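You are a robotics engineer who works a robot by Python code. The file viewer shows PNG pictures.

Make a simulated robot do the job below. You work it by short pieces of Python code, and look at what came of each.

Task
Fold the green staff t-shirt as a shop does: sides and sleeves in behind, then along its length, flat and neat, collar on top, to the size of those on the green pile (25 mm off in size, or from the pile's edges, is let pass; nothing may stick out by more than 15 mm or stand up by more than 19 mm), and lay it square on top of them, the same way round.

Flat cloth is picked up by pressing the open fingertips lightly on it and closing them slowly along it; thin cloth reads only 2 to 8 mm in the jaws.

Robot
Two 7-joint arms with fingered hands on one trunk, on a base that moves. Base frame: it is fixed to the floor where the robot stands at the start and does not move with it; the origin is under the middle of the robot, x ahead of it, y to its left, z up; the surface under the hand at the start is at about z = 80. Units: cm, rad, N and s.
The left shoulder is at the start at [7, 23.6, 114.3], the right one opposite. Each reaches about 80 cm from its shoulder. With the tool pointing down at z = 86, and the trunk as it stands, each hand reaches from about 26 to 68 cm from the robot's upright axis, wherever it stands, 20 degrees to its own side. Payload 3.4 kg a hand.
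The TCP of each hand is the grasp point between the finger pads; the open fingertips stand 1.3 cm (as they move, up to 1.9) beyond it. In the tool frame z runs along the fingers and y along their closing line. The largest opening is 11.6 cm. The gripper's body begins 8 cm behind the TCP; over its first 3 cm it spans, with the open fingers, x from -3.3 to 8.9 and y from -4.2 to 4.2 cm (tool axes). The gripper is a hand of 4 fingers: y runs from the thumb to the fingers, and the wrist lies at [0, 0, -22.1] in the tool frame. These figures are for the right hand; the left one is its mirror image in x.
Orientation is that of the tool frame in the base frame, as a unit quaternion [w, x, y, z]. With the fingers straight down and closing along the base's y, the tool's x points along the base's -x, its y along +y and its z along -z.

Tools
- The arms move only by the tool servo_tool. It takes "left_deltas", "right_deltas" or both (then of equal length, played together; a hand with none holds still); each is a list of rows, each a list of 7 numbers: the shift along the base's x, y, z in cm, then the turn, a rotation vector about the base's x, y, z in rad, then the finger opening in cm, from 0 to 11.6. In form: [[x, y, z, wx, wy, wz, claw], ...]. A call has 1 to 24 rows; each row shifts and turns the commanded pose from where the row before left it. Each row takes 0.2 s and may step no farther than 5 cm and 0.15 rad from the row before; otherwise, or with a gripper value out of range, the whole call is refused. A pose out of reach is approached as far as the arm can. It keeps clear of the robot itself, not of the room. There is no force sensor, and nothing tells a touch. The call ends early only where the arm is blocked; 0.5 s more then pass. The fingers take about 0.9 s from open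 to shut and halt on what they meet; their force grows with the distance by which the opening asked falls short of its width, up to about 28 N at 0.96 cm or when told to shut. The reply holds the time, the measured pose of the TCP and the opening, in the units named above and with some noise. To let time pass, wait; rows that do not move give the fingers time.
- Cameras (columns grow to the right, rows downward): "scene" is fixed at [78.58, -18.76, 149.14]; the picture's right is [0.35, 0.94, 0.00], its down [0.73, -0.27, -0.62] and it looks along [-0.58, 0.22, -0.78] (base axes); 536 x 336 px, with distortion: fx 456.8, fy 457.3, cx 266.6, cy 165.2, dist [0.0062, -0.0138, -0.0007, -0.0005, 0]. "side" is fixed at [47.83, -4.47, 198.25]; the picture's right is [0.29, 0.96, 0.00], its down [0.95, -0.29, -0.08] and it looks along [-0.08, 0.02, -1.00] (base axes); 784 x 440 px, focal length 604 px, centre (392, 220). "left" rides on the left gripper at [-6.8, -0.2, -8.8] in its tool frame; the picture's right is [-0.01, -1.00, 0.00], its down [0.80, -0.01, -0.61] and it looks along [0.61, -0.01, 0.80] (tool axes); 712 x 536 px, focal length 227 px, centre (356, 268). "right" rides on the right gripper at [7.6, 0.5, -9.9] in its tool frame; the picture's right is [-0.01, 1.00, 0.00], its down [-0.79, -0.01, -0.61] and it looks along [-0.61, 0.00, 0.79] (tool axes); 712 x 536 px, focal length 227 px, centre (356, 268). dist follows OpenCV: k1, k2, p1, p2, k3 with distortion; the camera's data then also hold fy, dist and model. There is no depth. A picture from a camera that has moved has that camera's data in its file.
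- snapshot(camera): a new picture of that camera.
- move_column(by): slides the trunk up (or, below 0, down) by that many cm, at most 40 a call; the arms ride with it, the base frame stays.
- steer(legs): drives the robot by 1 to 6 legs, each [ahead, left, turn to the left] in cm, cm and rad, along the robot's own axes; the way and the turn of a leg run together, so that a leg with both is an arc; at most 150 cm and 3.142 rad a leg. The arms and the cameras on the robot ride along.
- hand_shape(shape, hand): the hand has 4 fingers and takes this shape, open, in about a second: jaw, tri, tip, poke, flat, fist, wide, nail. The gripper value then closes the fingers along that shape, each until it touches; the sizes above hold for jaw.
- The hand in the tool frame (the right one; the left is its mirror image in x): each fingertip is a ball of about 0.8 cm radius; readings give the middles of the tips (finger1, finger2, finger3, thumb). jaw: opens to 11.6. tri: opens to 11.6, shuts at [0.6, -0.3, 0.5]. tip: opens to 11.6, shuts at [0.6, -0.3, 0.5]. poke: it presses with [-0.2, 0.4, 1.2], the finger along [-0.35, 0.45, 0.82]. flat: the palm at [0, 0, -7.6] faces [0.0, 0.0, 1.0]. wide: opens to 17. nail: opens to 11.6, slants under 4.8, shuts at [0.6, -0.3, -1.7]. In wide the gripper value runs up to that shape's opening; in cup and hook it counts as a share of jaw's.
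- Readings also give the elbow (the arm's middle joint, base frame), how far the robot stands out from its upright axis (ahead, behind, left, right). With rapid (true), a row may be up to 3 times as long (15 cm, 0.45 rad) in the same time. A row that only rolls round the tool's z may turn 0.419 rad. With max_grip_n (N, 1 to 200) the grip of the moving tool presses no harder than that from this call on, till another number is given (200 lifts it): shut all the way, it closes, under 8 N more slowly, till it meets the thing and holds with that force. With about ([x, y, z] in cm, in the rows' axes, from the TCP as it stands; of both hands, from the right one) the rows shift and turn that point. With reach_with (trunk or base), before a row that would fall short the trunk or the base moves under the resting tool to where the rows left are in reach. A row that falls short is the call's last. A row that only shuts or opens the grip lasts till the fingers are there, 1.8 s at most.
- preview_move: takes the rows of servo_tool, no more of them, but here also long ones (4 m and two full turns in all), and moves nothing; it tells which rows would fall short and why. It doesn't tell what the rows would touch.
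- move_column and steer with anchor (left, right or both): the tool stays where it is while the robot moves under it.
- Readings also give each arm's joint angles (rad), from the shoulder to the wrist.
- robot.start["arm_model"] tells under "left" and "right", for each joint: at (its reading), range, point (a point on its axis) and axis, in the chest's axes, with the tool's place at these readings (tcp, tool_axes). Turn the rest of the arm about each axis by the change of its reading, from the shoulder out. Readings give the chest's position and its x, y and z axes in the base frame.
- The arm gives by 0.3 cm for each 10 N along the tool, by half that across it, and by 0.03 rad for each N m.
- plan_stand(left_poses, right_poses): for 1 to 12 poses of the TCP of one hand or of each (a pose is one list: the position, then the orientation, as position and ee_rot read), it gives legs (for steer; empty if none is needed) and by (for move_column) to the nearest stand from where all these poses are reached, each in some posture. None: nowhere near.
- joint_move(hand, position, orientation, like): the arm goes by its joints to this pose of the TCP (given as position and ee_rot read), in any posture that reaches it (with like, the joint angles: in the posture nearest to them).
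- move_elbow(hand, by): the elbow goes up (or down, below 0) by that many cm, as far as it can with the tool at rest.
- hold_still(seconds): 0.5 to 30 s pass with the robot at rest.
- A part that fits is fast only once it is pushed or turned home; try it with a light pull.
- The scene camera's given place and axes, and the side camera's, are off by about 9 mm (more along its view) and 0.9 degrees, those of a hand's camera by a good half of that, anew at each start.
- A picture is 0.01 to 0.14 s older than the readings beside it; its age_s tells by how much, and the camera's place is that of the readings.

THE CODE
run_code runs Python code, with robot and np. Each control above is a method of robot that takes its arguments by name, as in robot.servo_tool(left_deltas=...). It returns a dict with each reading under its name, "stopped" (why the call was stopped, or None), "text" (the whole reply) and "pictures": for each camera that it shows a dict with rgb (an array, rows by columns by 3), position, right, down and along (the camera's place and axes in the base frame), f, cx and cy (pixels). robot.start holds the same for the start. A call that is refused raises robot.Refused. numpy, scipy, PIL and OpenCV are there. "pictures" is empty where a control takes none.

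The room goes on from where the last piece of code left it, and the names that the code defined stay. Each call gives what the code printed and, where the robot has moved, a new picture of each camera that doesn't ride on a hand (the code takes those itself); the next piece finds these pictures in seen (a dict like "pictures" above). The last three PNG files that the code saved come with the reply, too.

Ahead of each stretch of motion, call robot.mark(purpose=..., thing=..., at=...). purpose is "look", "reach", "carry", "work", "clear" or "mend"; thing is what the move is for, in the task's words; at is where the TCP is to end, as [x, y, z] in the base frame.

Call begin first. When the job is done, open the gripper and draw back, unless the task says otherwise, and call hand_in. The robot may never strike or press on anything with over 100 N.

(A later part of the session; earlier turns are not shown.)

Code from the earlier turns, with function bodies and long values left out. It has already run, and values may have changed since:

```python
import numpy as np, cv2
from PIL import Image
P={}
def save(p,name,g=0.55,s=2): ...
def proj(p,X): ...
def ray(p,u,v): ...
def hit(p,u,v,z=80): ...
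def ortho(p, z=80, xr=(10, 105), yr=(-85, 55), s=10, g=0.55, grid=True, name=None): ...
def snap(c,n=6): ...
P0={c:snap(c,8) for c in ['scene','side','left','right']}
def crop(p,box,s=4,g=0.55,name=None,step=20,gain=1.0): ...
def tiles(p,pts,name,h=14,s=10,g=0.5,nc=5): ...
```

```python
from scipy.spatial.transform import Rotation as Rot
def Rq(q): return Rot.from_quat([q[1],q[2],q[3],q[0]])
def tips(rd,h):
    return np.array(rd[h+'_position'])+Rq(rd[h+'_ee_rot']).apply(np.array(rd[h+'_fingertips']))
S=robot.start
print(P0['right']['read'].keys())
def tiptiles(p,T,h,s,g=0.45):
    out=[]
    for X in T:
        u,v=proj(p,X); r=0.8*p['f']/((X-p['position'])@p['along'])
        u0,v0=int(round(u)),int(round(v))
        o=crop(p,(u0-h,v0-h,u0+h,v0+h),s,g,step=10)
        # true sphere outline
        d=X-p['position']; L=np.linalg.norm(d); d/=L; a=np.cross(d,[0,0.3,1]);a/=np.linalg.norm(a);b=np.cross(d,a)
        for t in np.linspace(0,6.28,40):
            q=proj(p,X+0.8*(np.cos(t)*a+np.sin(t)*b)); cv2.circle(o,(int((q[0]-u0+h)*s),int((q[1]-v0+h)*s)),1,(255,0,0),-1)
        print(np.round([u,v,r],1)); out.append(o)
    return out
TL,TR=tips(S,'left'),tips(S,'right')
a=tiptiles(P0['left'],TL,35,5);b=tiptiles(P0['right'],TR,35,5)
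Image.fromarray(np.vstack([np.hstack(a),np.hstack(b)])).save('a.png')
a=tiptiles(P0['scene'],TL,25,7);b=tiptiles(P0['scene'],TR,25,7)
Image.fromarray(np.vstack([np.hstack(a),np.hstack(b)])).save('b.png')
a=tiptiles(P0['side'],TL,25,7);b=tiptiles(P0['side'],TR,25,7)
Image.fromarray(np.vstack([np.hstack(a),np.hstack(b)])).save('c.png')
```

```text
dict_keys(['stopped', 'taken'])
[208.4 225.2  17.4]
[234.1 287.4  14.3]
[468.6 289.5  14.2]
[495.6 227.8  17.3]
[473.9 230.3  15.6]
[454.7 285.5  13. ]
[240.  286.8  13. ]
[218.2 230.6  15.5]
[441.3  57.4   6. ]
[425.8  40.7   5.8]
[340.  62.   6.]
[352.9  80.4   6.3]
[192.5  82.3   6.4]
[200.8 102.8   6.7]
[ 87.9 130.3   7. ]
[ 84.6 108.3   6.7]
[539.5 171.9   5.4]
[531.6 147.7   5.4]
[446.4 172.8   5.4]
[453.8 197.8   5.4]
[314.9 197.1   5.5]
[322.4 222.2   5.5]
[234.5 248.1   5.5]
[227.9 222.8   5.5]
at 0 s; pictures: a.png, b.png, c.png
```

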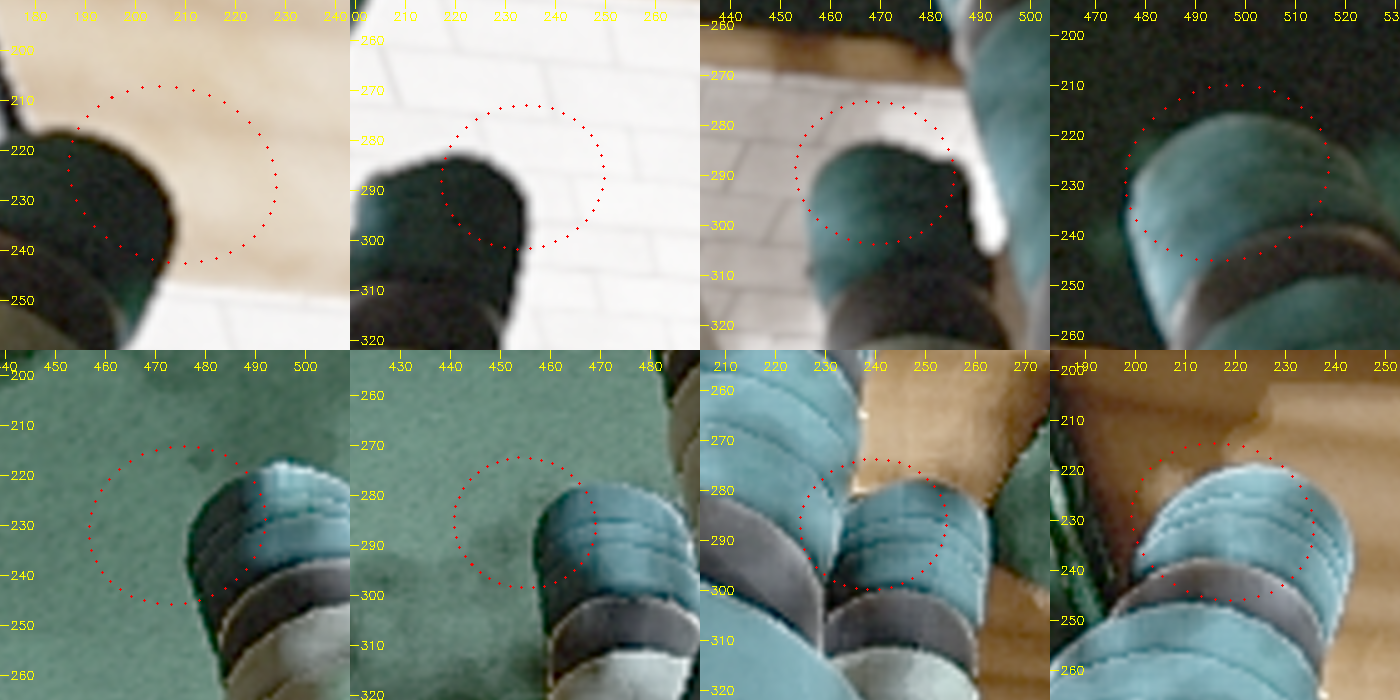

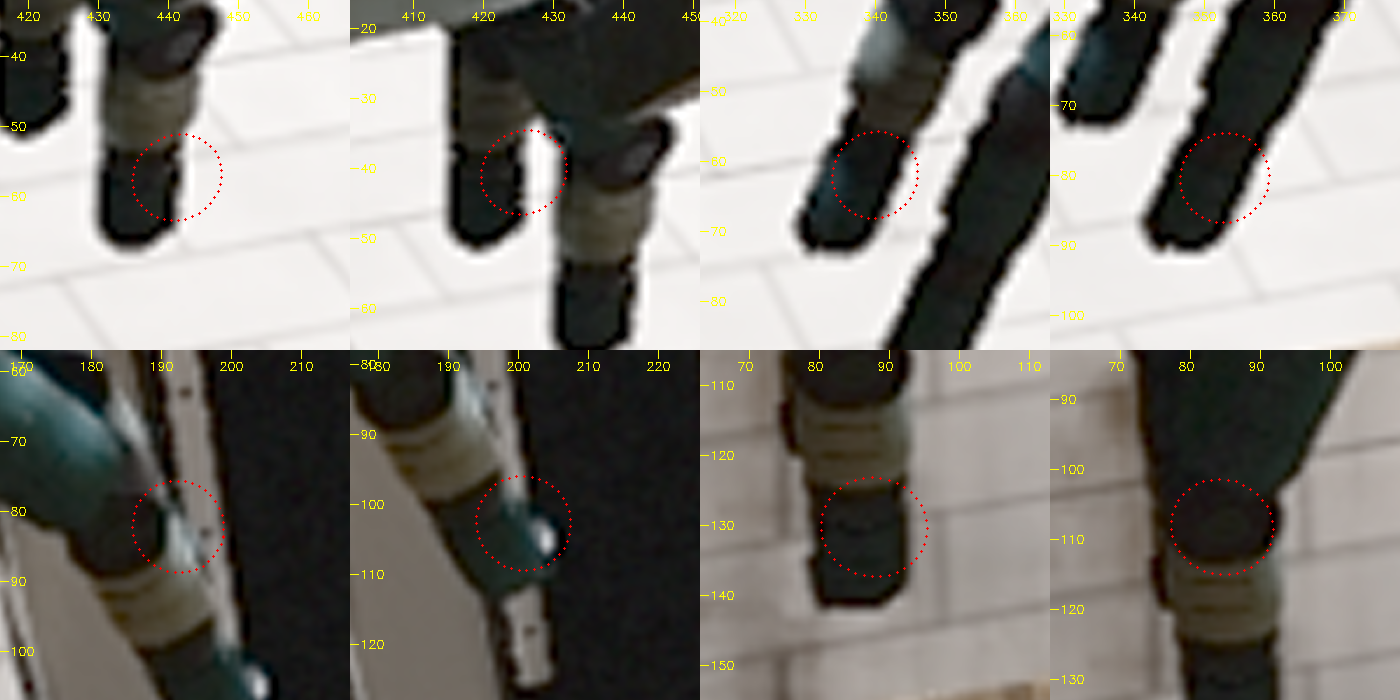

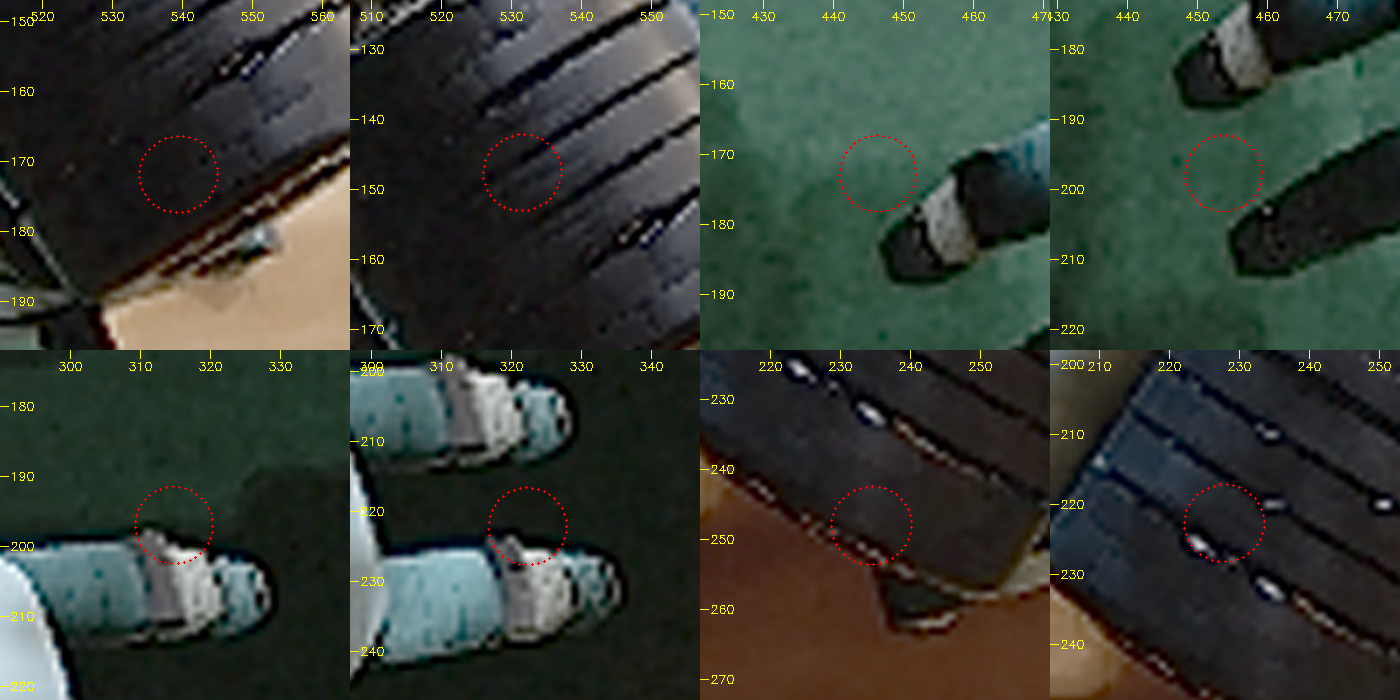

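```python
from scipy.optimize import least_squares
from scipy.ndimage import map_coordinates, gaussian_filter
def edgepts(p,a,b,n=12,w=5,feat='rg'):
    im=p['rgb']; f=np.log(im[...,0]+6)-np.log(im[...,1]+6) if feat=='rg' else np.log(im.mean(-1)+6) if feat=='l' else np.log(im[...,0]+6)-np.log(im[...,2]+6)
    if feat=='r': f=np.sqrt(im[...,0])
    a=np.array(a,float);b=np.array(b,float);d=(b-a)/np.linalg.norm(b-a);nn=np.array([-d[1],d[0]]);out=[]
    ts=np.arange(-w,w+.01,0.25)
    for t in np.linspace(0,1,n):
        c=a+(b-a)*t
        pr=np.mean([map_coordinates(f,[(c[1]+k*d[1]+ts*nn[1]),(c[0]+k*d[0]+ts*nn[0])],order=1) for k in (-2,-1,0,1,2)],0)
        g=np.abs(np.gradient(gaussian_filter(pr,3))); i=np.argmax(g); out.append(c+ts[i]*nn)
    return np.array(out)
L={ # name: (level, {cam:pts})
 'sL':('s',{'side':edgepts(P0['side'],(527,222),(544,303),feat='r'),'scene':edgepts(P0['scene'],(366,121),(455,285),feat='r'),'left':edgepts(P0['left'],(280,8),(292,235),feat='r'),'right':edgepts(P0['right'],(700,47),(552,250),feat='r')}),
 'sR':('s',{'side':edgepts(P0['side'],(279,280),(290,352),feat='r'),'scene':edgepts(P0['scene'],(127,165),(139,325),feat='r'),'left':edgepts(P0['left'],(700,33),(548,238),feat='r'),'right':edgepts(P0['right'],(310,8),(312,245),feat='r')}),
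 'hem':('s',{'side':edgepts(P0['side'],(268,149),(495,108),w=3,feat='r'),'scene':edgepts(P0['scene'],(135,155.5),(352,115.5),w=3,feat='r'),'left':edgepts(P0['left'],(302,246),(470,263),w=3,feat='r')}),
 'tF':('t',{'side':edgepts(P0['side'],(440,105),(585,78.5),w=3,feat='rb'),'scene':edgepts(P0['scene'],(10,170),(430,94),w=3,feat='rb'),'left':edgepts(P0['left'],(215,247),(350,261),w=3,feat='rb')}),
}
pts={'hemL':('s',{'side':(502.8,107),'scene':(362,114.3),'left':(292.5,245)}),
'hemR':('s',{'side':(257.3,151),'scene':(126,157.3)}),
'apL':('s',{'side':(546,313),'scene':(461,295)}),
'slL':('s',{'side':(567.5,298.3),'scene':(481,277),'right':(555,271.7)}),
'apR':('s',{'side':(290.8,360.8),'right':(311.5,256.3)}),
'slR':('s',{'side':(267.5,354),'right':(291,246)}),
'tFL':('t',{'side':(597.5,76.5),'scene':(441,92.3)})}
known=[('left',TL[0],(189,235),4),('left',TL[1],(219,298),4),('left',TL[2],(472,297),4),('left',TL[3],(498,234),4),
('right',TR[0],(494,235),4),('right',TR[1],(472,292),4),('right',TR[2],(247,292),4),('right',TR[3],(224,236),4),
('scene',TL[0],(436,61.5),1.5),('scene',TL[1],(420.5,45),1.5),('scene',TL[2],(335,67),1.5),('scene',TL[3],(347.5,85),1.5),('scene',TR[1],(198.5,106.5),1.5),('scene',TR[2],(85.7,135),1.5),
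('side',TL[2],(452,183.3),1.2),('side',TL[3],(459.8,207.3),1.2),('side',TR[0],(323.5,207),1.2),('side',TR[1],(330.5,231),1.2),('side',TR[2],(241.5,257.7),1.2)]
cams=['scene','side','left','right']
def corr(p,c):
    q=dict(p); A=np.stack([p['right'],p['down'],p['along']],1)
    q['position']=p['position']+A@c[:3]; B=A@Rot.from_rotvec(c[3:6]).as_matrix()
    q['right'],q['down'],q['along']=B[:,0],B[:,1],B[:,2]; return q
def res(x):
    C={c:corr(P0[c],x[6*i:6*i+6]) for i,c in enumerate(cams)}; zt=x[24]; lev={'t':zt,'s':zt+0.3}; r=[]
    for i,c in enumerate(cams):
        k=1 if i<2 else 0.6
        r+=list(x[6*i:6*i+3]/(np.array([.6,.6,1.0])*k))+list(x[6*i+3:6*i+6]/(0.011*k))
    r.append((zt-80)/1.0)
    for c,X,uv,s in known: r+=list((proj(C[c],X)-uv)/s)
    j=25
    for n,(l,ob) in pts.items():
        X=np.array([x[j],x[j+1],lev[l]]); j+=2
        for c,uv in ob.items(): r+=list((proj(C[c],X)-uv)/0.7)
    for n,(l,ob) in L.items():
        th,d=x[j],x[j+1]; j+=2
        for c,U in ob.items():
            for uv in U:
                X=hit(C[c],*uv,lev[l]); r.append((X[0]*np.cos(th)+X[1]*np.sin(th)-d)/0.25)
    return np.array(r)
x0=[0]*24+[80]
for n,(l,ob) in pts.items(): x0+=list(hit(P0['side'],*ob['side'])[:2])
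x0+=[1.46,27,1.46,-22,-0.11,20,-0.11,18]
sol=least_squares(res,np.array(x0,float),loss='soft_l1'); x=sol.x
print(np.round(x[:24].reshape(4,6),3),x[24],sol.cost)
cov=np.linalg.inv(sol.jac.T@sol.jac); print('sd z',cov[24,24]**.5, np.sqrt(np.diag(cov))[25:39].round(2))
for i,n in enumerate(pts): print(n,x[25+2*i:27+2*i].round(2))
print(x[39:].round(3))
CAL={c:x[6*i:6*i+6].copy() for i,c in enumerate(cams)}
print(np.round(res(x)[25:25+38+32],1))
```

```text
[[-0.338 -0.309 -0.611  0.002  0.013 -0.   ]
 [-0.572 -0.115 -0.292  0.015 -0.004  0.003]
 [ 0.255 -0.47   0.732 -0.006  0.006  0.002]
 [-0.628 -0.321  0.556 -0.002 -0.002 -0.006]] 79.65536045612734 19.645288355679217
sd z 0.26767895748610254 [0.26 0.23 0.25 0.19 0.18 0.23 0.19 0.24 0.22 0.18 0.22 0.19 0.3  0.33]
hemL [21.33 25.62]
hemR [ 15.6  -23.85]
apL [62.79 21.05]
slL [61.37 25.98]
apR [ 57.06 -28.86]
slR [ 54.47 -32.83]
tFL [21.04 45.92]
[  1.459  27.816   1.454 -22.002  -0.113  18.082  -0.109  15.803]
[ 0.  -0.8  0.3 -0.4 -0.8  0.2  0.1  0.1 -0.1  0.1 -0.5 -0.  -0.1 -0.
  0.3 -0.5 -0.7  0.3 -0.5  0.3  0.3 -0.4  0.5 -0.2 -0.3  0.1  0.1 -0.7
  0.5 -0.7  0.2  0.  -1.5  0.  -1.1  0.8  0.2  0.3 -0.7 -0.7  0.4  0.
 -0.1 -0.7  0.1  0.  -0.1 -0.   0.1 -0.  -0.1  0.1  0.5  0.2 -0.3  0.1
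 -0.1 -0.4  0.2 -0.  -0.2  0.  -0.  -0.2 -0.1  0.3 -0.1  0.2  0.1 -0.5]
at 0 s; pictures: none, as the robot has not moved
```

```python
ZT=79.7
TH=-0.114; O=np.array([18.47,0.885]); U=np.array([np.cos(TH),np.sin(TH)]); V=np.array([-np.sin(TH),np.cos(TH)])
def W(u,v,z): 
    u,v,z=np.broadcast_arrays(np.asarray(u,float),np.asarray(v,float),np.asarray(z,float))
    return np.stack([O[0]+u*U[0]+v*V[0],O[1]+u*U[1]+v*V[1],z],-1)
def UV(X): X=np.asarray(X); return np.stack([(X[...,:2]-O)@U,(X[...,:2]-O)@V,X[...,2]],-1)
C0={c:corr(P0[c],CAL[c]) for c in cams}
def csnap(c,n=4): return corr(snap(c,n),CAL[c])
def ouv(p,z=80,ur=(-8,78),vr=(-85,45),s=11,g=0.5,name=None,st=5,gain=1.0):
    us=ur[1]-np.arange(int((ur[1]-ur[0])*s))/s; vs=vr[1]-np.arange(int((vr[1]-vr[0])*s))/s
    Vv,Uu=np.meshgrid(vs,us); uv=proj(p,W(Uu,Vv,z)).astype(np.float32)
    im=np.clip(255*(gain*p['rgb']/255.)**g,0,255).astype(np.uint8)
    o=cv2.remap(im,uv[...,0],uv[...,1],cv2.INTER_CUBIC); o2=o.copy()
    for a in range(int(np.ceil(ur[0]/st))*st,int(ur[1])+1,st):
        r=int(round((ur[1]-a)*s)); cv2.line(o2,(0,r),(o.shape[1],r),(255,255,0),1)
    for a in range(int(np.ceil(vr[0]/st))*st,int(vr[1])+1,st):
        c=int(round((vr[1]-a)*s)); cv2.line(o2,(c,0),(c,o.shape[0]),(255,255,0),1)
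    o=cv2.addWeighted(o,0.8,o2,0.2,0)
    for a in range(int(np.ceil(ur[0]/st))*st,int(ur[1])+1,st): cv2.putText(o,str(a),(2,int(round((ur[1]-a)*s))+4),0,0.45,(255,60,60),1)
    for a in range(int(np.ceil(vr[0]/st))*st,int(vr[1])+1,st): cv2.putText(o,str(a),(int(round((vr[1]-a)*s))-10,14),0,0.45,(255,60,60),1)
    if name: Image.fromarray(o).save(name)
    return o
def tri(obs):
    A=np.zeros((3,3));b=np.zeros(3);ds=[]
    for p,uv in obs:
        d=ray(p,*uv);d=d/np.linalg.norm(d);M=np.eye(3)-np.outer(d,d);A+=M;b+=M@p['position'];ds.append((M,p['position']))
    X=np.linalg.solve(A,b); return X,[round(float(np.linalg.norm(M@(X-q))),2) for M,q in ds]
for n,a,b in [('neckL',(120,301),(115,154.5)),('neckR',(45,317.5),(15,146)),('neck low R',(51,311.5),(26,137.5)),('neck low L',(125,299),(124.5,150)),('shoulder',(157,312),(164,184)),('cup',(73,399),(96,241)),('saucer',(69.5,431.5),(105,266)),('saucer2',(121,422),(154,270))]:
    X,e=tri([(C0['side'],a),(C0['right'],b)]); print(n,UV(X).round(1),e)
for n,uv in [('neckR',(371,341.5)),('neckL',(422,344.3)),('slR tip',(262,293)),('tableBR',(109,329))]: print(n,UV(hit(C0['right'],*uv,80)).round(1))
for n,uv in [('tipL',(626,360)),('slL',(567.5,298.3)),('apL',(546,313)),('apR',(290.8,360.8)),('slR',(267.5,354))]: print(n,UV(hit(C0['side'],*uv,80)).round(1))
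ouv(C0['side'],name='a.png');ouv(C0['right'],name='b.png')
Image.fromarray(np.hstack([ouv(C0[c],82.3,(15,70),(-85,-40),15) for c in('side','right')])).save('c.png')
```

```text
neckL [ 24.4 -55.3  81.7] [0.01, 0.01]
neckR [ 24.9 -69.9  81.8] [0.06, 0.06]
neck low R [ 23.9 -69.6  80. ] [0.02, 0.02]
neck low L [ 24.1 -55.1  79.9] [0.03, 0.03]
shoulder [ 27.8 -48.   83.4] [0.12, 0.12]
cup [ 40.9 -66.2  82.6] [0.09, 0.09]
saucer [ 46.7 -67.3  83.2] [0.0, 0.0]
saucer2 [ 46.7 -57.6  83.1] [0.01, 0.01]
neckR [70.8 -7.7 80. ]
neckL [70.4  7.8 80. ]
slR tip [ 54.1 -37.4  80. ]
tableBR [ 73.4 -82.9  80. ]
tipL [53.3 38.3 80. ]
slL [39.7 29.7 80. ]
apL [41.7 25.  80. ]
apR [ 41.7 -25.2  80. ]
slR [ 39.6 -29.4  80. ]
at 0 s; pictures: a.png, b.png, c.png
```

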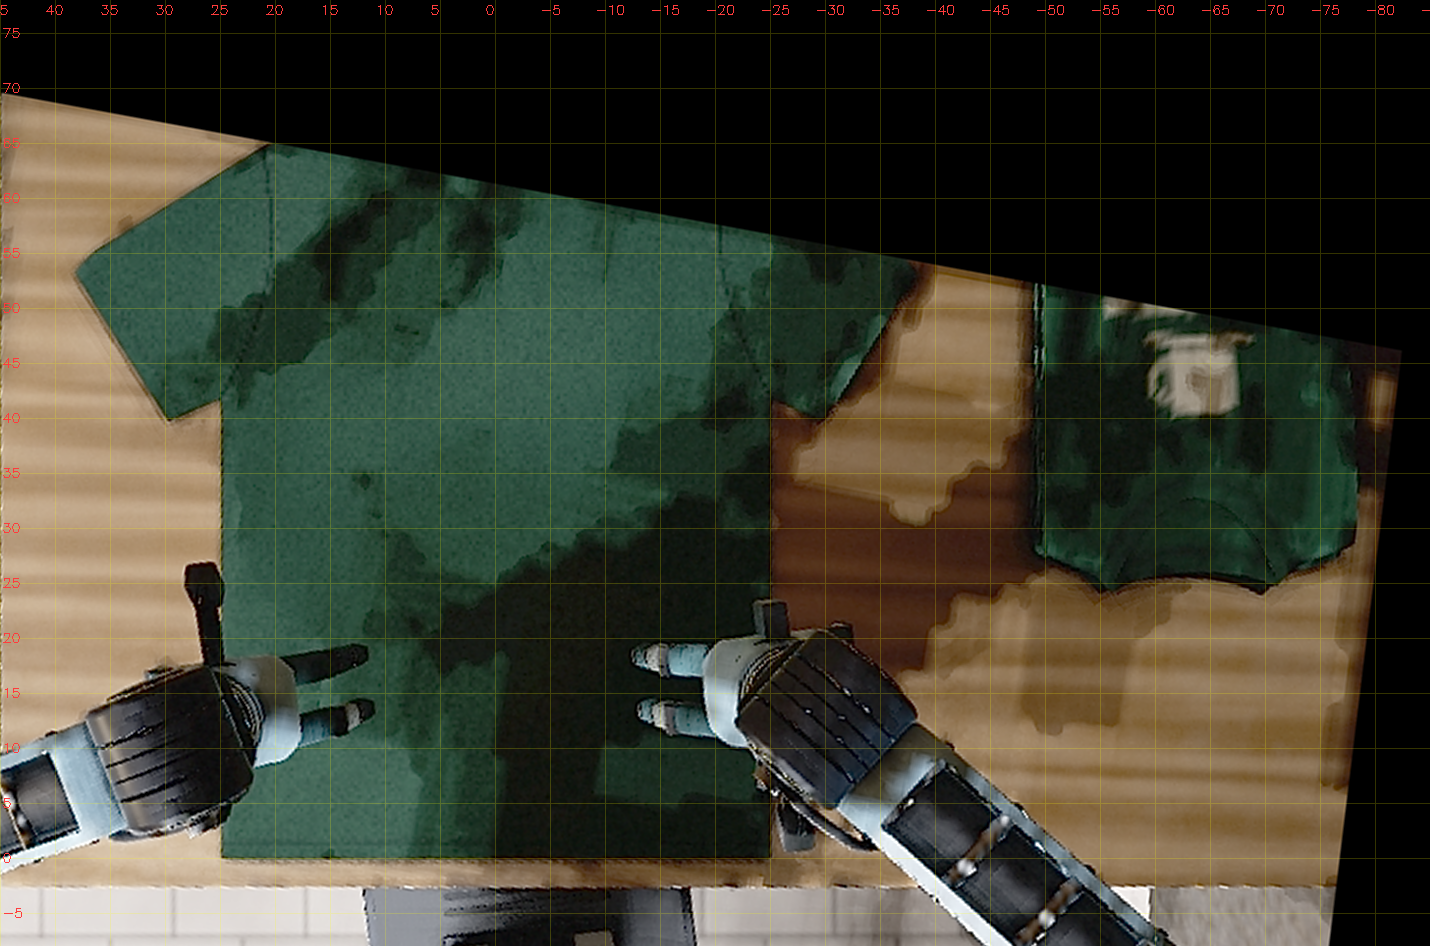

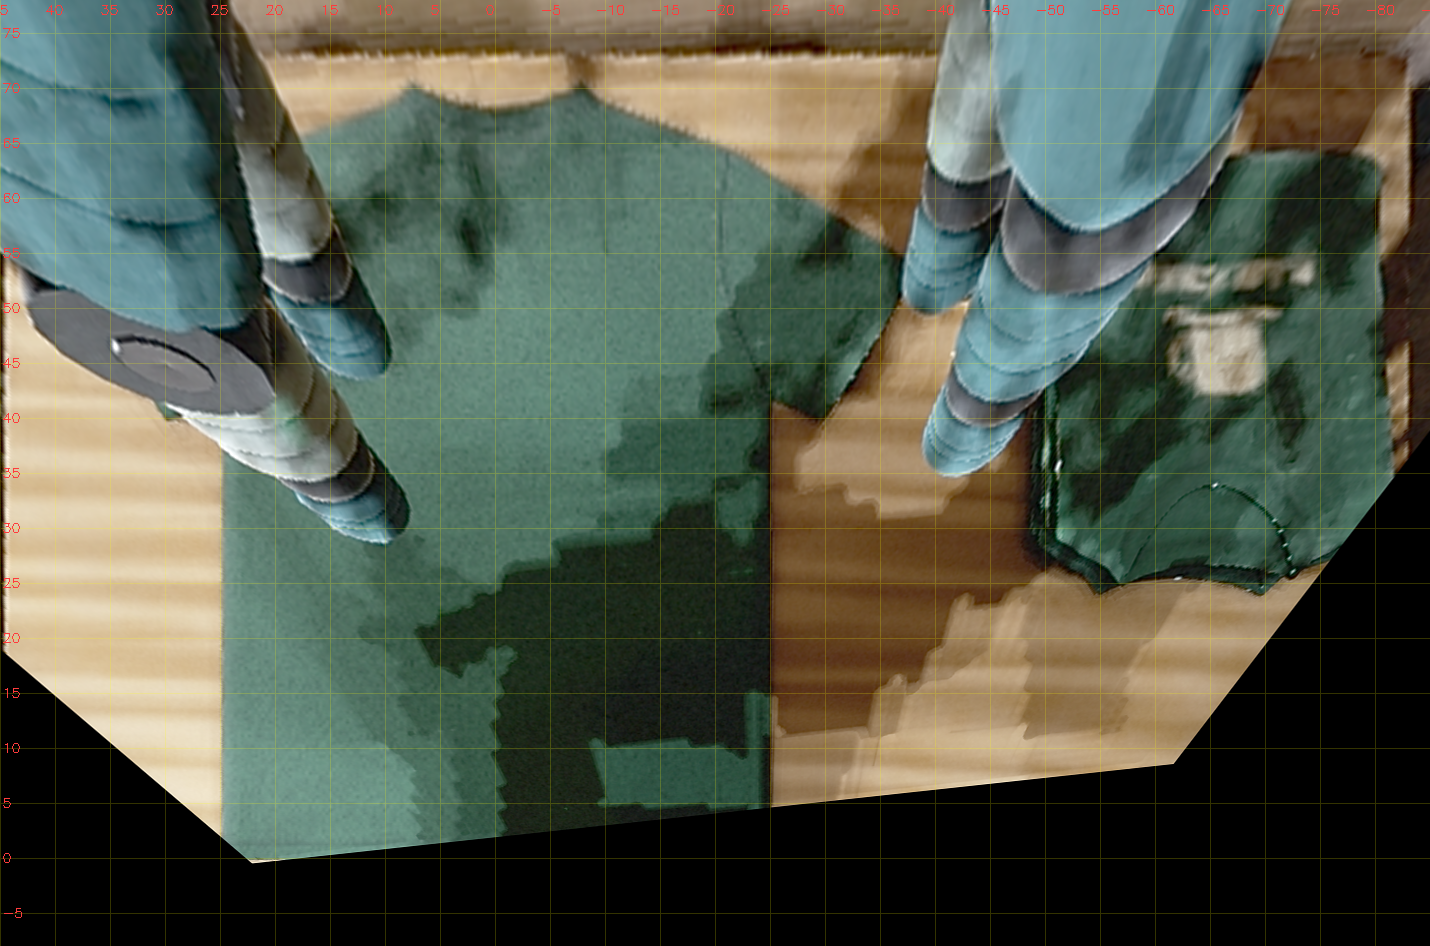

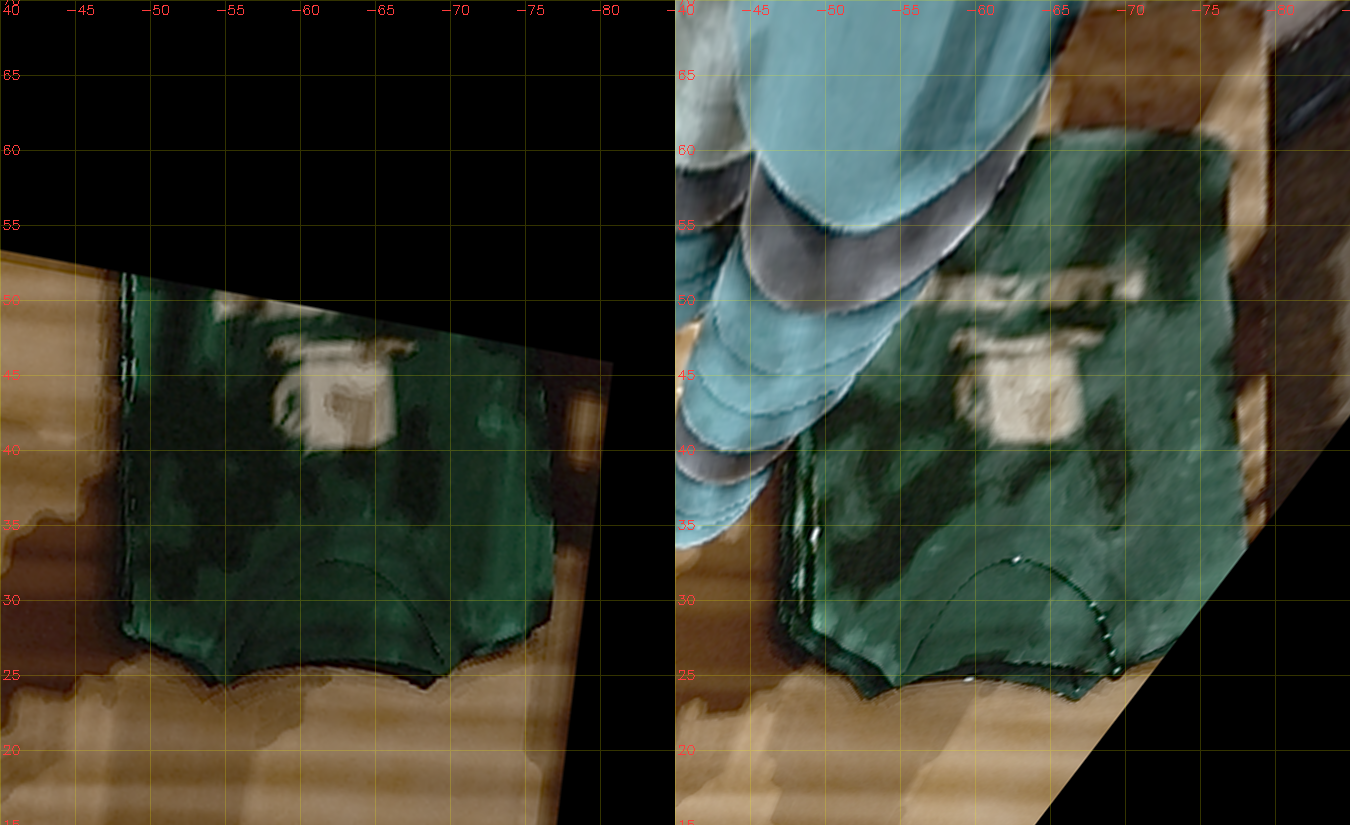

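```python
crop(P0['side'],(220,0,480,150),5,0.45,'a.png'); crop(P0['left'],(300,240,560,536),4,0.5,'b.png'); crop(P0['right'],(0,260,712,536),2,0.6,'c.png')
r=robot.preview_move(right_deltas=[[30,0,-25,0,0,0,5],[10,0,0,0,0,0,5]]); print(r)
print(robot.plan_stand(left_poses=[[23,23.5,81,0,0,1,0],[21,5.6,82,0,0,1,0]],right_poses=[[75,30.6,81,0,0,1,0],[70,-13,82,0,0,1,0]]))
```

```text
{'stopped': None, 'text': 'right hand would fall short: row 1, 2 (row 1: joint 1, 2 at its end (1 is at the shoulder); short by 15.8 cm and 0.0 rad; no clear posture reaches the last pose from here; it does with the base 20.0 cm ahead and 0.0 to the left; with reach_with the robot looks for a place from which the rows are in reach)\nright fingertips at the last pose, as now bent (base frame): [[74.5, -12.2, 85.9], [78.3, -12.2, 85.9], [78.3, -25.4, 85.9], [74.5, -25.4, 85.9]]', 'right hand would fall short': 'row 1, 2 (row 1: joint 1, 2 at its end (1 is at the shoulder); short by 15.8 cm and 0.0 rad; no clear posture reaches the last pose from here; it does with the base 20.0 cm ahead and 0.0 to the left; with reach_with the robot looks for a place from which the rows are in reach)', 'right fingertips at the last pose, as now bent (base frame)': [[74.5, -12.2, 85.9], [78.3, -12.2, 85.9], [78.3, -25.4, 85.9], [74.5, -25.4, 85.9]], 'pictures': {}}
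{'stopped': None, 'text': 'legs: None\nby: None', 'legs': None, 'by': None, 'pictures': {}}
at 0 s; pictures: scene, side, a.png, b.png, c.png
```

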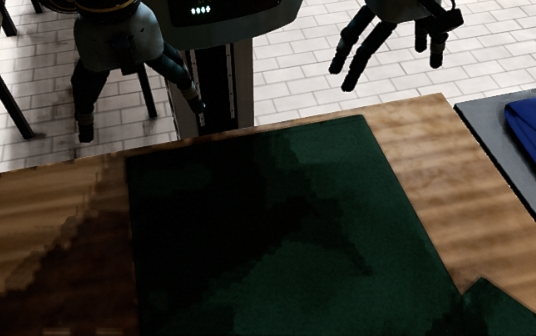

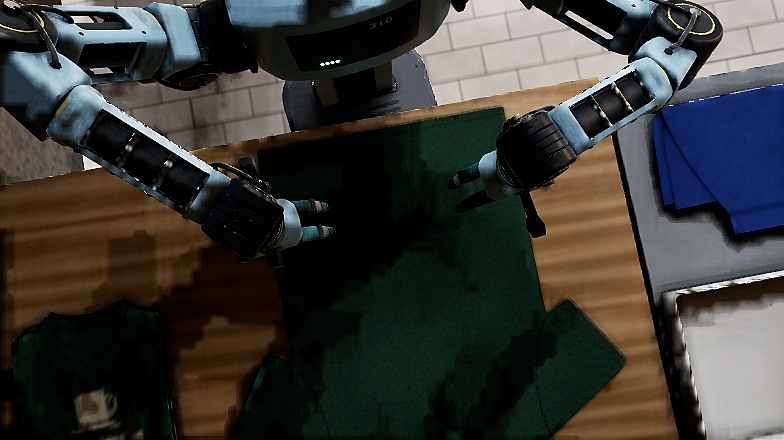

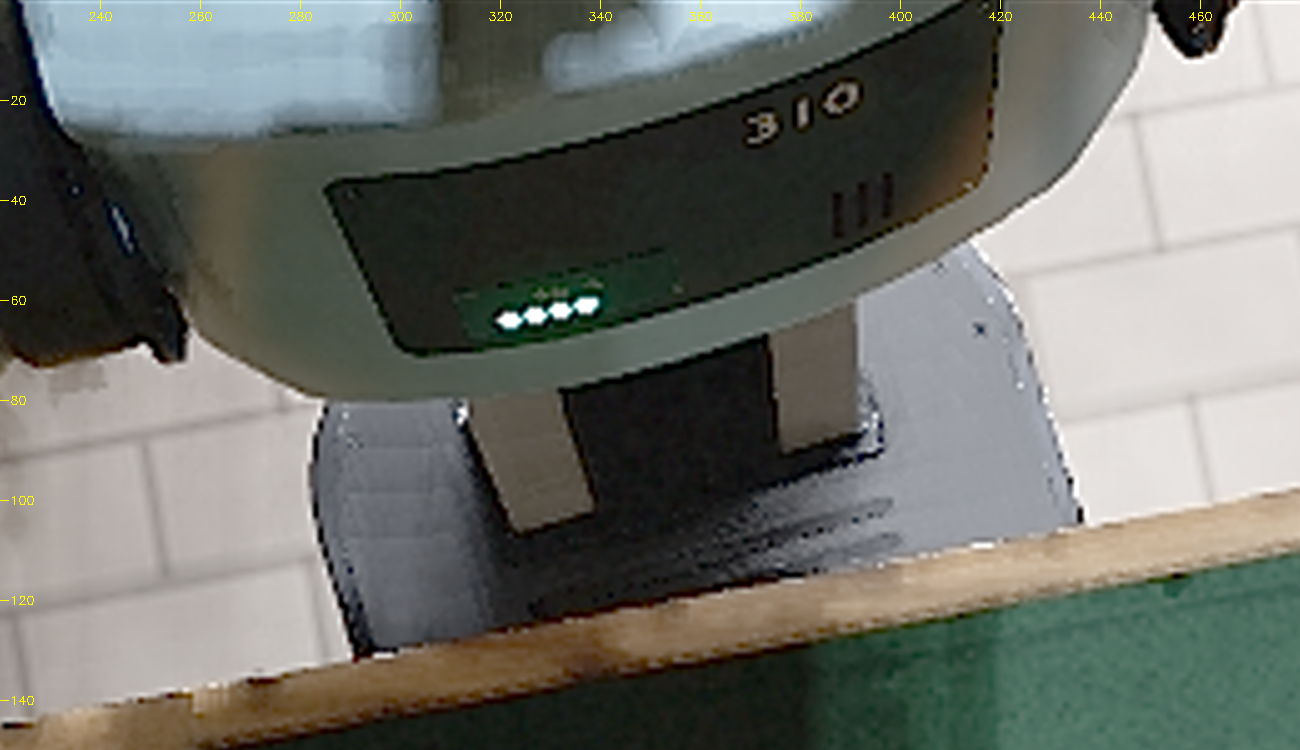

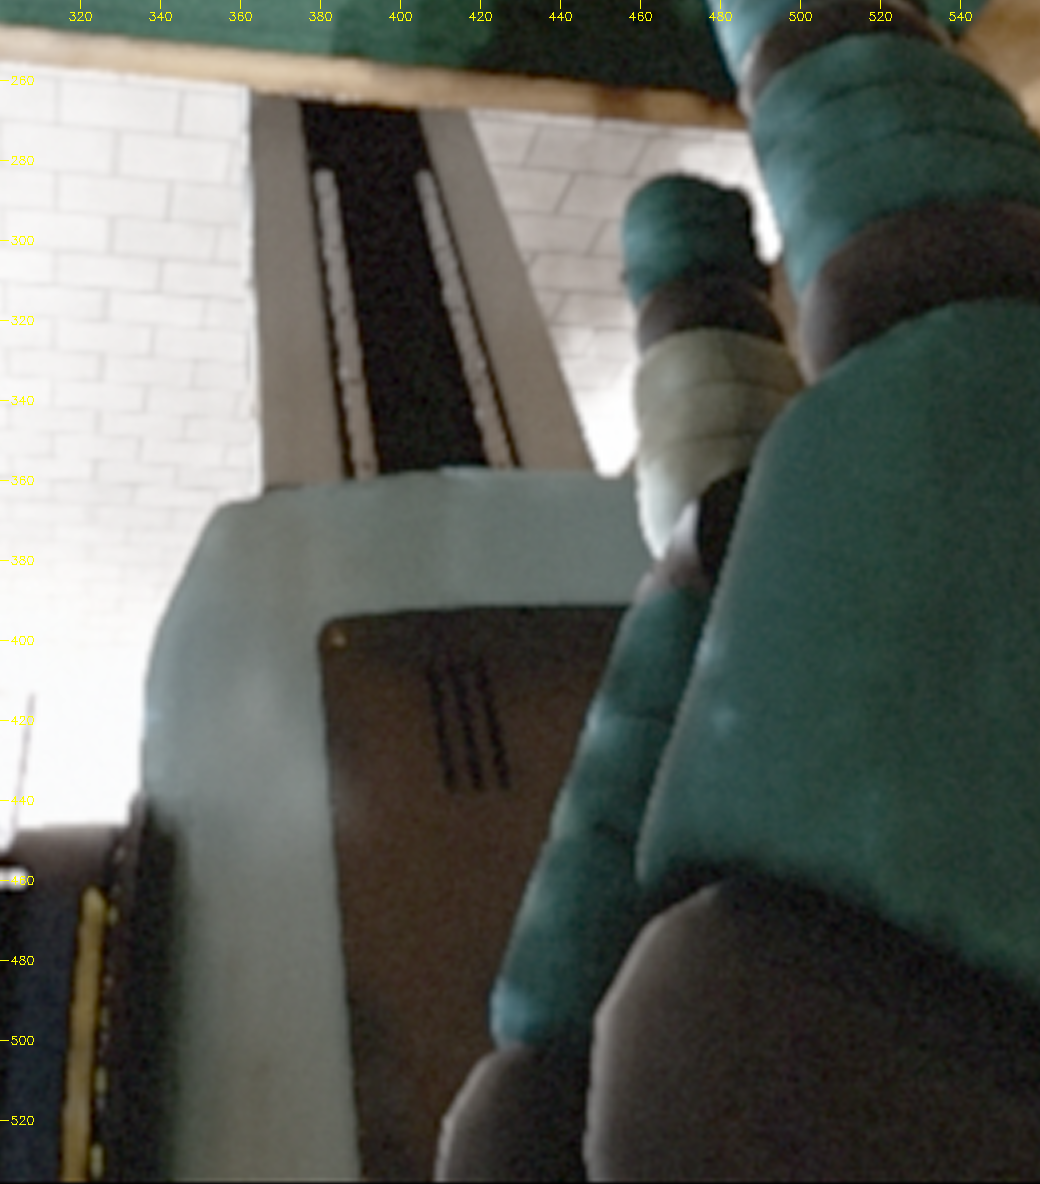

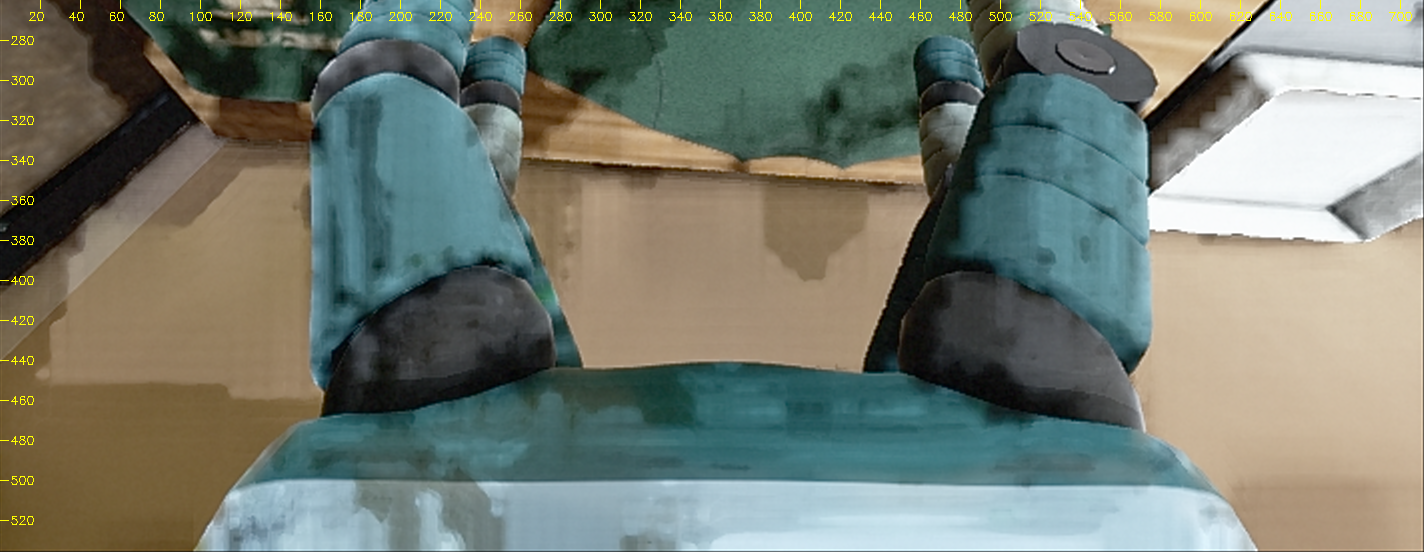

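```python
print('panel bl(R)',tri([(C0['side'],(300,71)),(C0['scene'],(172,26))]))
print('panel bl(L)',tri([(C0['side'],(417,37)),(C0['left'],(380,396))]))
print('rail end L',tri([(C0['scene'],(232,118)),(C0['left'],(381,283))]))
print('rail end R',tri([(C0['scene'],(202,126)),(C0['left'],(406,283))]))
def hitx(p,uv,x):
    d=ray(p,*uv); return p['position']+d*(x-p['position'][0])/d[0]
for xx in (-4,-2,0): print(xx,[hitx(C0['side'],q,xx).round(1) for q in [(323,107),(391,87)]],[hitx(C0['left'],q,xx).round(1) for q in [(366,360),(447,357)]],[hitx(C0['scene'],q,xx).round(1) for q in [(252,100),(178,135)]])
for xx in (12,14,16): print('chest bottom',xx,hitx(C0['left'],(410,357),xx).round(1),hitx(C0['scene'],(215,47),xx).round(1),hitx(C0['side'],(345,75),xx).round(1))
for z in (20,30): print([hit(C0['side'],*q,z).round(1) for q in [(291,130),(282,98),(285,80),(436,103),(424,62),(414,49)]])
```

```text
panel bl(R) (array([ 11.51188683,  -9.88691271, 104.00722274]), [0.0, 0.0])
panel bl(L) (array([ 11.84730409,   9.67899305, 104.48777613]), [0.03, 0.03])
rail end L (array([-5.61849479,  4.0987116 , 60.72988707]), [0.08, 0.08])
rail end R (array([-5.40466428, -4.34723871, 60.91706295]), [0.08, 0.08])
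-4 [array([ -4. , -10.3,  32.1]), array([-4. ,  9.7, 31.7])] [array([-4. , 10.4, 89.8]), array([-4. , -8.8, 89. ])] [array([-4. ,  9.4, 67. ]), array([ -4. , -11.1,  61.3])]
-2 [array([ -2. , -10.1,  38.5]), array([-2. ,  9.1, 38.2])] [array([-2. , 10.5, 91. ]), array([-2. , -7.9, 90.2])] [array([-2. ,  8.7, 69. ]), array([ -2. , -11.3,  63.5])]
0 [array([ 0. , -9.9, 45. ]), array([ 0. ,  8.6, 44.6])] [array([ 0. , 10.7, 92.2]), array([ 0. , -7. , 91.4])] [array([ 0.,  8., 71.]), array([  0. , -11.5,  65.6])]
chest bottom 12 [12.   4.3 98.6] [12.  -3.  98.3] [12.  -3.  97.5]
chest bottom 14 [14.   4.9 99.8] [14.  -3.5 99.8] [ 14.   -3.1 103.2]
chest bottom 16 [ 16.    5.4 101. ] [ 16.   -4.  101.4] [ 16.   -3.2 108.9]
[array([ -3.8, -21.9,  20. ]), array([-14.1, -21.8,  20. ]), array([-19.2, -19.4,  20. ]), array([ 1.1, 22.3, 20. ]), array([-12.1,  22.6,  20. ]), array([-16.9,  20.9,  20. ])]
[array([ -0.9, -21. ,  30. ]), array([-10.6, -20.9,  30. ]), array([-15.4, -18.6,  30. ]), array([ 3.7, 20.8, 30. ]), array([-8.8, 21.1, 30. ]), array([-13.3,  19.5,  30. ])]
at 0 s; pictures: none, as the robot has not moved
```

```python
from scipy.spatial.transform import Slerp
R0=Rot.from_matrix(np.diag([-1.,1,-1]))
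def ori(yaw,tilt=0,roll=0):
    # yaw (deg, shirt frame) of the hand's "forward"; tilt>0 points the fingers forward; closing axis is to the left of forward
    return Rot.from_euler('z',np.radians(yaw)+TH)*Rot.from_euler('y',-np.radians(tilt))*Rot.from_euler('x',np.radians(roll))*R0
ST={'r':robot.start}
def upd(r):
    if 'left_position' in r: ST['r']=r
    return r
def cur(h): r=ST['r']; return np.array(r[h+'_position']),Rq(r[h+'_ee_rot'])
def basepose(): return np.array(ST['r']['robot x, y, heading'])
def stance(u,v,psi): X=W(u,v,0); return np.array([X[0],X[1],np.radians(psi)+TH])
def emul(pose,st):
    b=basepose(); Rr=Rot.from_euler('z',b[2]-st[2]); p,R=pose[:2]
    return (Rr.apply(np.array(p)-[st[0],st[1],0])+[b[0],b[1],0],Rr*R)
def pv(Ls=None,Rs=None,st=None):
    kw={}
    for h,ps in(('left',Ls),('right',Rs)):
        if ps is None: continue
        p,R=cur(h); rows=[]
        for q in ps:
            q=emul(q,st) if st is not None else q
            rows.append(list(q[0]-p)+list((q[1]*R.inv()).as_rotvec())+[3.]); p,R=q[0],q[1]
        kw[h+'_deltas']=[[float(a) for a in r] for r in rows]
    t=robot.preview_move(**kw)['text']
    return ' | '.join(l for l in t.split('\n') if 'fingertips' not in l)
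st=stance(-14.5,-12,70)
for ya in (0,180-1,90,-90+360-1):
  for yb,tb in ((40,25),(55,25)):
    A=[(W(2.5,21,90),ori(ya)),(W(2.5,21,81),ori(ya)),(W(2.5,14,87),ori(ya)),(W(2.5,7,82),ori(ya))]
    B=[(W(52,34,90),ori(yb,tb)),(W(52,34,81.5),ori(yb,tb)),(W(52,14,98),ori(20,tb)),(W(52,-6,82),ori(0,10))]
    print(ya,yb,tb,pv(A,B,st))
```

```text
0 40 25 right hand would fall short: row 2, 3 (row 2: joint 1, 2 at its end (1 is at the shoulder); short by 8.6 cm and 0.0 rad; another posture of the arm reaches the last pose; with reach_with the robot looks for a place from which the rows are in reach)
0 55 25 right hand would fall short: row 2 (row 2: joint 1, 2 at its end (1 is at the shoulder); short by 7.5 cm and 0.0 rad; another posture of the arm reaches the last pose; with reach_with the robot looks for a place from which the rows are in reach)
179 40 25 right hand would fall short: row 2, 3 (row 2: joint 1, 2 at its end (1 is at the shoulder); short by 8.6 cm and 0.0 rad; another posture of the arm reaches the last pose; with reach_with the robot looks for a place from which the rows are in reach)
179 55 25 right hand would fall short: row 2 (row 2: joint 1, 2 at its end (1 is at the shoulder); short by 7.5 cm and 0.0 rad; another posture of the arm reaches the last pose; with reach_with the robot looks for a place from which the rows are in reach)
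90 40 25 right hand would fall short: row 2, 3 (row 2: joint 1, 2 at its end (1 is at the shoulder); short by 8.6 cm and 0.0 rad; another posture of the arm reaches the last pose; with reach_with the robot looks for a place from which the rows are in reach)
90 55 25 right hand would fall short: row 2 (row 2: joint 1, 2 at its end (1 is at the shoulder); short by 7.5 cm and 0.0 rad; another posture of the arm reaches the last pose; with reach_with the robot looks for a place from which the rows are in reach)
269 40 25 right hand would fall short: row 2, 3 (row 2: joint 1, 2 at its end (1 is at the shoulder); short by 8.6 cm and 0.0 rad; another posture of the arm reaches the last pose; with reach_with the robot looks for a place from which the rows are in reach)
269 55 25 right hand would fall short: row 2 (row 2: joint 1, 2 at its end (1 is at the shoulder); short by 7.5 cm and 0.0 rad; another posture of the arm reaches the last pose; with reach_with the robot looks for a place from which the rows are in reach)
at 0 s; pictures: scene, side
```

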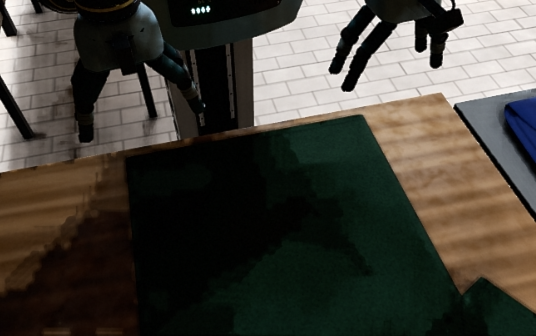

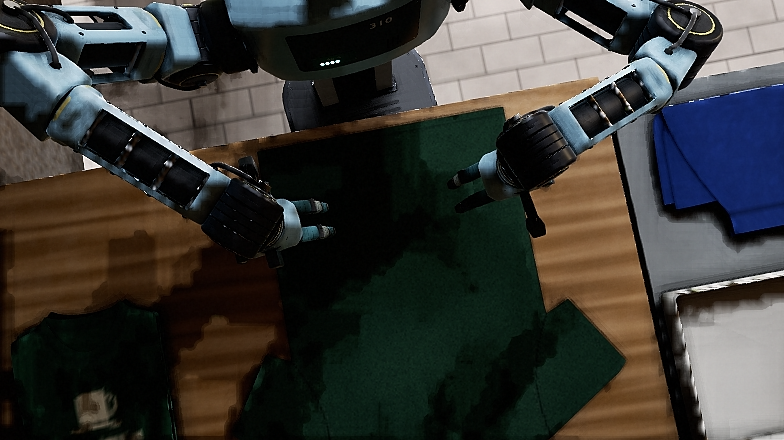

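```python
AM=robot.start['arm_model']
def _rv(a,t):
    K=np.array([[0,-a[2],a[1]],[a[2],0,-a[0]],[-a[1],a[0],0]]); return np.eye(3)+np.sin(t)*K+(1-np.cos(t))*K@K
MOD={h:dict(at=np.array(m['at']),pt=np.array(m['point']),ax=np.array(m['axis'])/np.linalg.norm(m['axis'],axis=1)[:,None],tcp=np.array(m['tcp']),R=np.array(m['tool_axes']).T,lo=np.array(m['range'])[:,0],hi=np.array(m['range'])[:,1]) for h,m in AM.items()}
def fk(h,q):
    m=MOD[h]; R=np.eye(3); t=np.zeros(3); pts=[];axs=[]
    for i in range(7):
        pts.append(R@m['pt'][i]+t); axs.append(R@m['ax'][i])
        Ri=_rv(m['ax'][i],q[i]-m['at'][i]); t=R@(m['pt'][i]-Ri@m['pt'][i])+t; R=R@Ri
    return R@m['tcp']+t,R@m['R'],np.array(pts),np.array(axs)
def tochest(pose,st,zc=114.33):
    Rr=Rot.from_euler('z',-st[2]); return Rr.apply(np.array(pose[0])-[st[0],st[1],zc]),(Rr*pose[1]).as_matrix()
def ik(h,pose,st,q0,zc=114.33,wq=0.5):
    p,R=tochest(pose,st,zc); m=MOD[h]; mid=(m['lo']+m['hi'])/2; hw=(m['hi']-m['lo'])/2
    def f(q):
        a,B,pts,_=fk(h,q)
        return np.r_[(a-p)*3,Rot.from_matrix(B@R.T).as_rotvec()*90,((q-mid)/hw)**3*1.0,wq*0.3*(q-q0),max(0,(100-zc)-pts[3,2])*0.2]
    s=least_squares(f,np.clip(q0,m['lo']+.02,m['hi']-.02),bounds=(m['lo']+.01,m['hi']-.01))
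    a,B,pts,_=fk(h,s.x); return s.x,np.linalg.norm(a-p),pts
def chain(h,poses,st,q0,zc=114.33):
    q=np.array(q0,float); out=[]
    for P_ in poses:
        q,e,pts=ik(h,P_,st,q,zc); out.append(q)
        print(h,q.round(2),'err %.2f'%e,'elbow',(pts[3]+[0,0,zc]).round(0),'wrist',(pts[5]+[0,0,zc]).round(0),'d %.1f'%np.linalg.norm(pts[5]-pts[1]))
    return out
qL0=np.array(S['left_joint angles']);qR0=np.array(S['right_joint angles'])
for ya in (90,179):
    A=[(W(2.5,21,90),ori(ya)),(W(2.5,21,81),ori(ya)),(W(2.5,14,87),ori(ya)),(W(2.5,7,82),ori(ya))]
    chain('left',A,st,qL0)
B=[(W(52,34,90),ori(40,25)),(W(52,34,81.5),ori(40,25)),(W(52,14,98),ori(20,25)),(W(52,-6,82),ori(0,10))]
for q0 in ([1.5,.7,1.2,1,1.2,1.5,0],[1.5,.7,1.2,1,1.2,1.5,2.5],[1.5,.7,1.2,1,1.2,1.5,-2.5],qR0):
    chain('right',B,st,q0);print()
```

```text
left [ 1.72  0.16 -1.77  1.75 -1.46  1.37  0.35] err 0.00 elbow [ 34.  25. 118.] wrist [ 37.  -5. 112.] d 41.4
left [ 1.47  0.14 -1.81  1.68 -1.7   1.33  0.35] err 0.00 elbow [ 34.  25. 111.] wrist [ 37.  -5. 103.] d 42.8
left [ 1.65  0.06 -1.79  1.87 -1.55  1.34  0.58] err 0.00 elbow [ 34.  22. 116.] wrist [ 30.  -7. 109.] d 39.0
left [ 1.46 -0.08 -1.83  1.89 -1.76  1.37  0.78] err 0.00 elbow [ 34.  19. 111.] wrist [ 24.  -9. 104.] d 38.5
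left [ 1.73  0.16 -1.78  1.75 -1.45  1.36  1.9 ] err 0.00 elbow [ 34.  25. 118.] wrist [ 37.  -5. 112.] d 41.4
left [ 1.46  0.14 -1.81  1.68 -1.71  1.33  1.9 ] err 0.00 elbow [ 34.  25. 111.] wrist [ 37.  -5. 103.] d 42.8
left [ 1.65  0.06 -1.79  1.87 -1.55  1.34  2.13] err 0.00 elbow [ 34.  22. 116.] wrist [ 30.  -7. 109.] d 39.0
left [ 1.42 -0.07 -1.81  1.89 -1.78  1.41  2.33] err 0.00 elbow [ 33.  19. 110.] wrist [ 24.  -9. 104.] d 38.5
right [ 1.5  -0.12  1.61  0.89  1.71  1.07  1.29] err 0.00 elbow [ 34. -23. 112.] wrist [ 58. -42. 110.] d 54.5
right [ 1.34 -0.05  1.62  0.74  1.78  0.94  1.35] err 0.00 elbow [ 33. -25. 108.] wrist [ 58. -42. 102.] d 55.9
right [ 1.27 -0.26  1.15  1.75  2.02  1.56  1.1 ] err 0.00 elbow [ 33. -19. 108.] wrist [ 41. -46. 118.] d 41.5
right [1.62 0.1  1.93 1.8  1.73 1.08 0.84] err 0.00 elbow [ 34. -29. 115.] wrist [ 27. -57. 104.] d 40.4

right [ 1.5  -0.12  1.6   0.89  1.72  1.08  1.29] err 0.00 elbow [ 34. -23. 112.] wrist [ 58. -42. 110.] d 54.5
right [ 1.34 -0.05  1.61  0.74  1.78  0.94  1.35] err 0.00 elbow [ 33. -25. 108.] wrist [ 58. -42. 102.] d 55.9
right [ 1.27 -0.26  1.15  1.75  2.02  1.56  1.1 ] err 0.00 elbow [ 33. -19. 108.] wrist [ 41. -46. 118.] d 41.5
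right [1.62 0.1  1.93 1.8  1.73 1.08 0.84] err 0.00 elbow [ 34. -29. 115.] wrist [ 27. -57. 104.] d 40.4

right [ 1.51 -0.12  1.62  0.89  1.7   1.07  1.29] err 0.00 elbow [ 34. -23. 113.] wrist [ 58. -42. 110.] d 54.5
right [ 1.34 -0.05  1.62  0.74  1.78  0.94  1.35] err 0.00 elbow [ 33. -25. 108.] wrist [ 58. -42. 102.] d 55.9
right [ 1.27 -0.26  1.15  1.75  2.02  1.56  1.1 ] err 0.00 elbow [ 33. -19. 108.] wrist [ 41. -46. 118.] d 41.5
right [1.62 0.1  1.93 1.8  1.73 1.08 0.84] err 0.00 elbow [ 34. -29. 115.] wrist [ 27. -57. 104.] d 40.4

right [-1.14  2.56  0.35  0.97 -0.9   0.72  2.18] err 0.66 elbow [ 29. -38. 122.] wrist [ 57. -42. 110.] d 53.7
right [-1.14  2.56  0.2   1.18 -0.97  0.45  2.34] err 4.27 elbow [ 29. -38. 121.] wrist [ 53. -42. 104.] d 51.2
right [-0.18  1.94  0.02  1.75 -1.64  1.16  2.75] err 0.00 elbow [ 11. -49. 124.] wrist [ 41. -46. 118.] d 41.5
right [-0.26  2.23 -0.83  1.8  -0.95  0.43  2.52] err 0.00 elbow [ 12. -46. 128.] wrist [ 27. -57. 104.] d 40.4
at 0 s; pictures: none, as the robot has not moved
```

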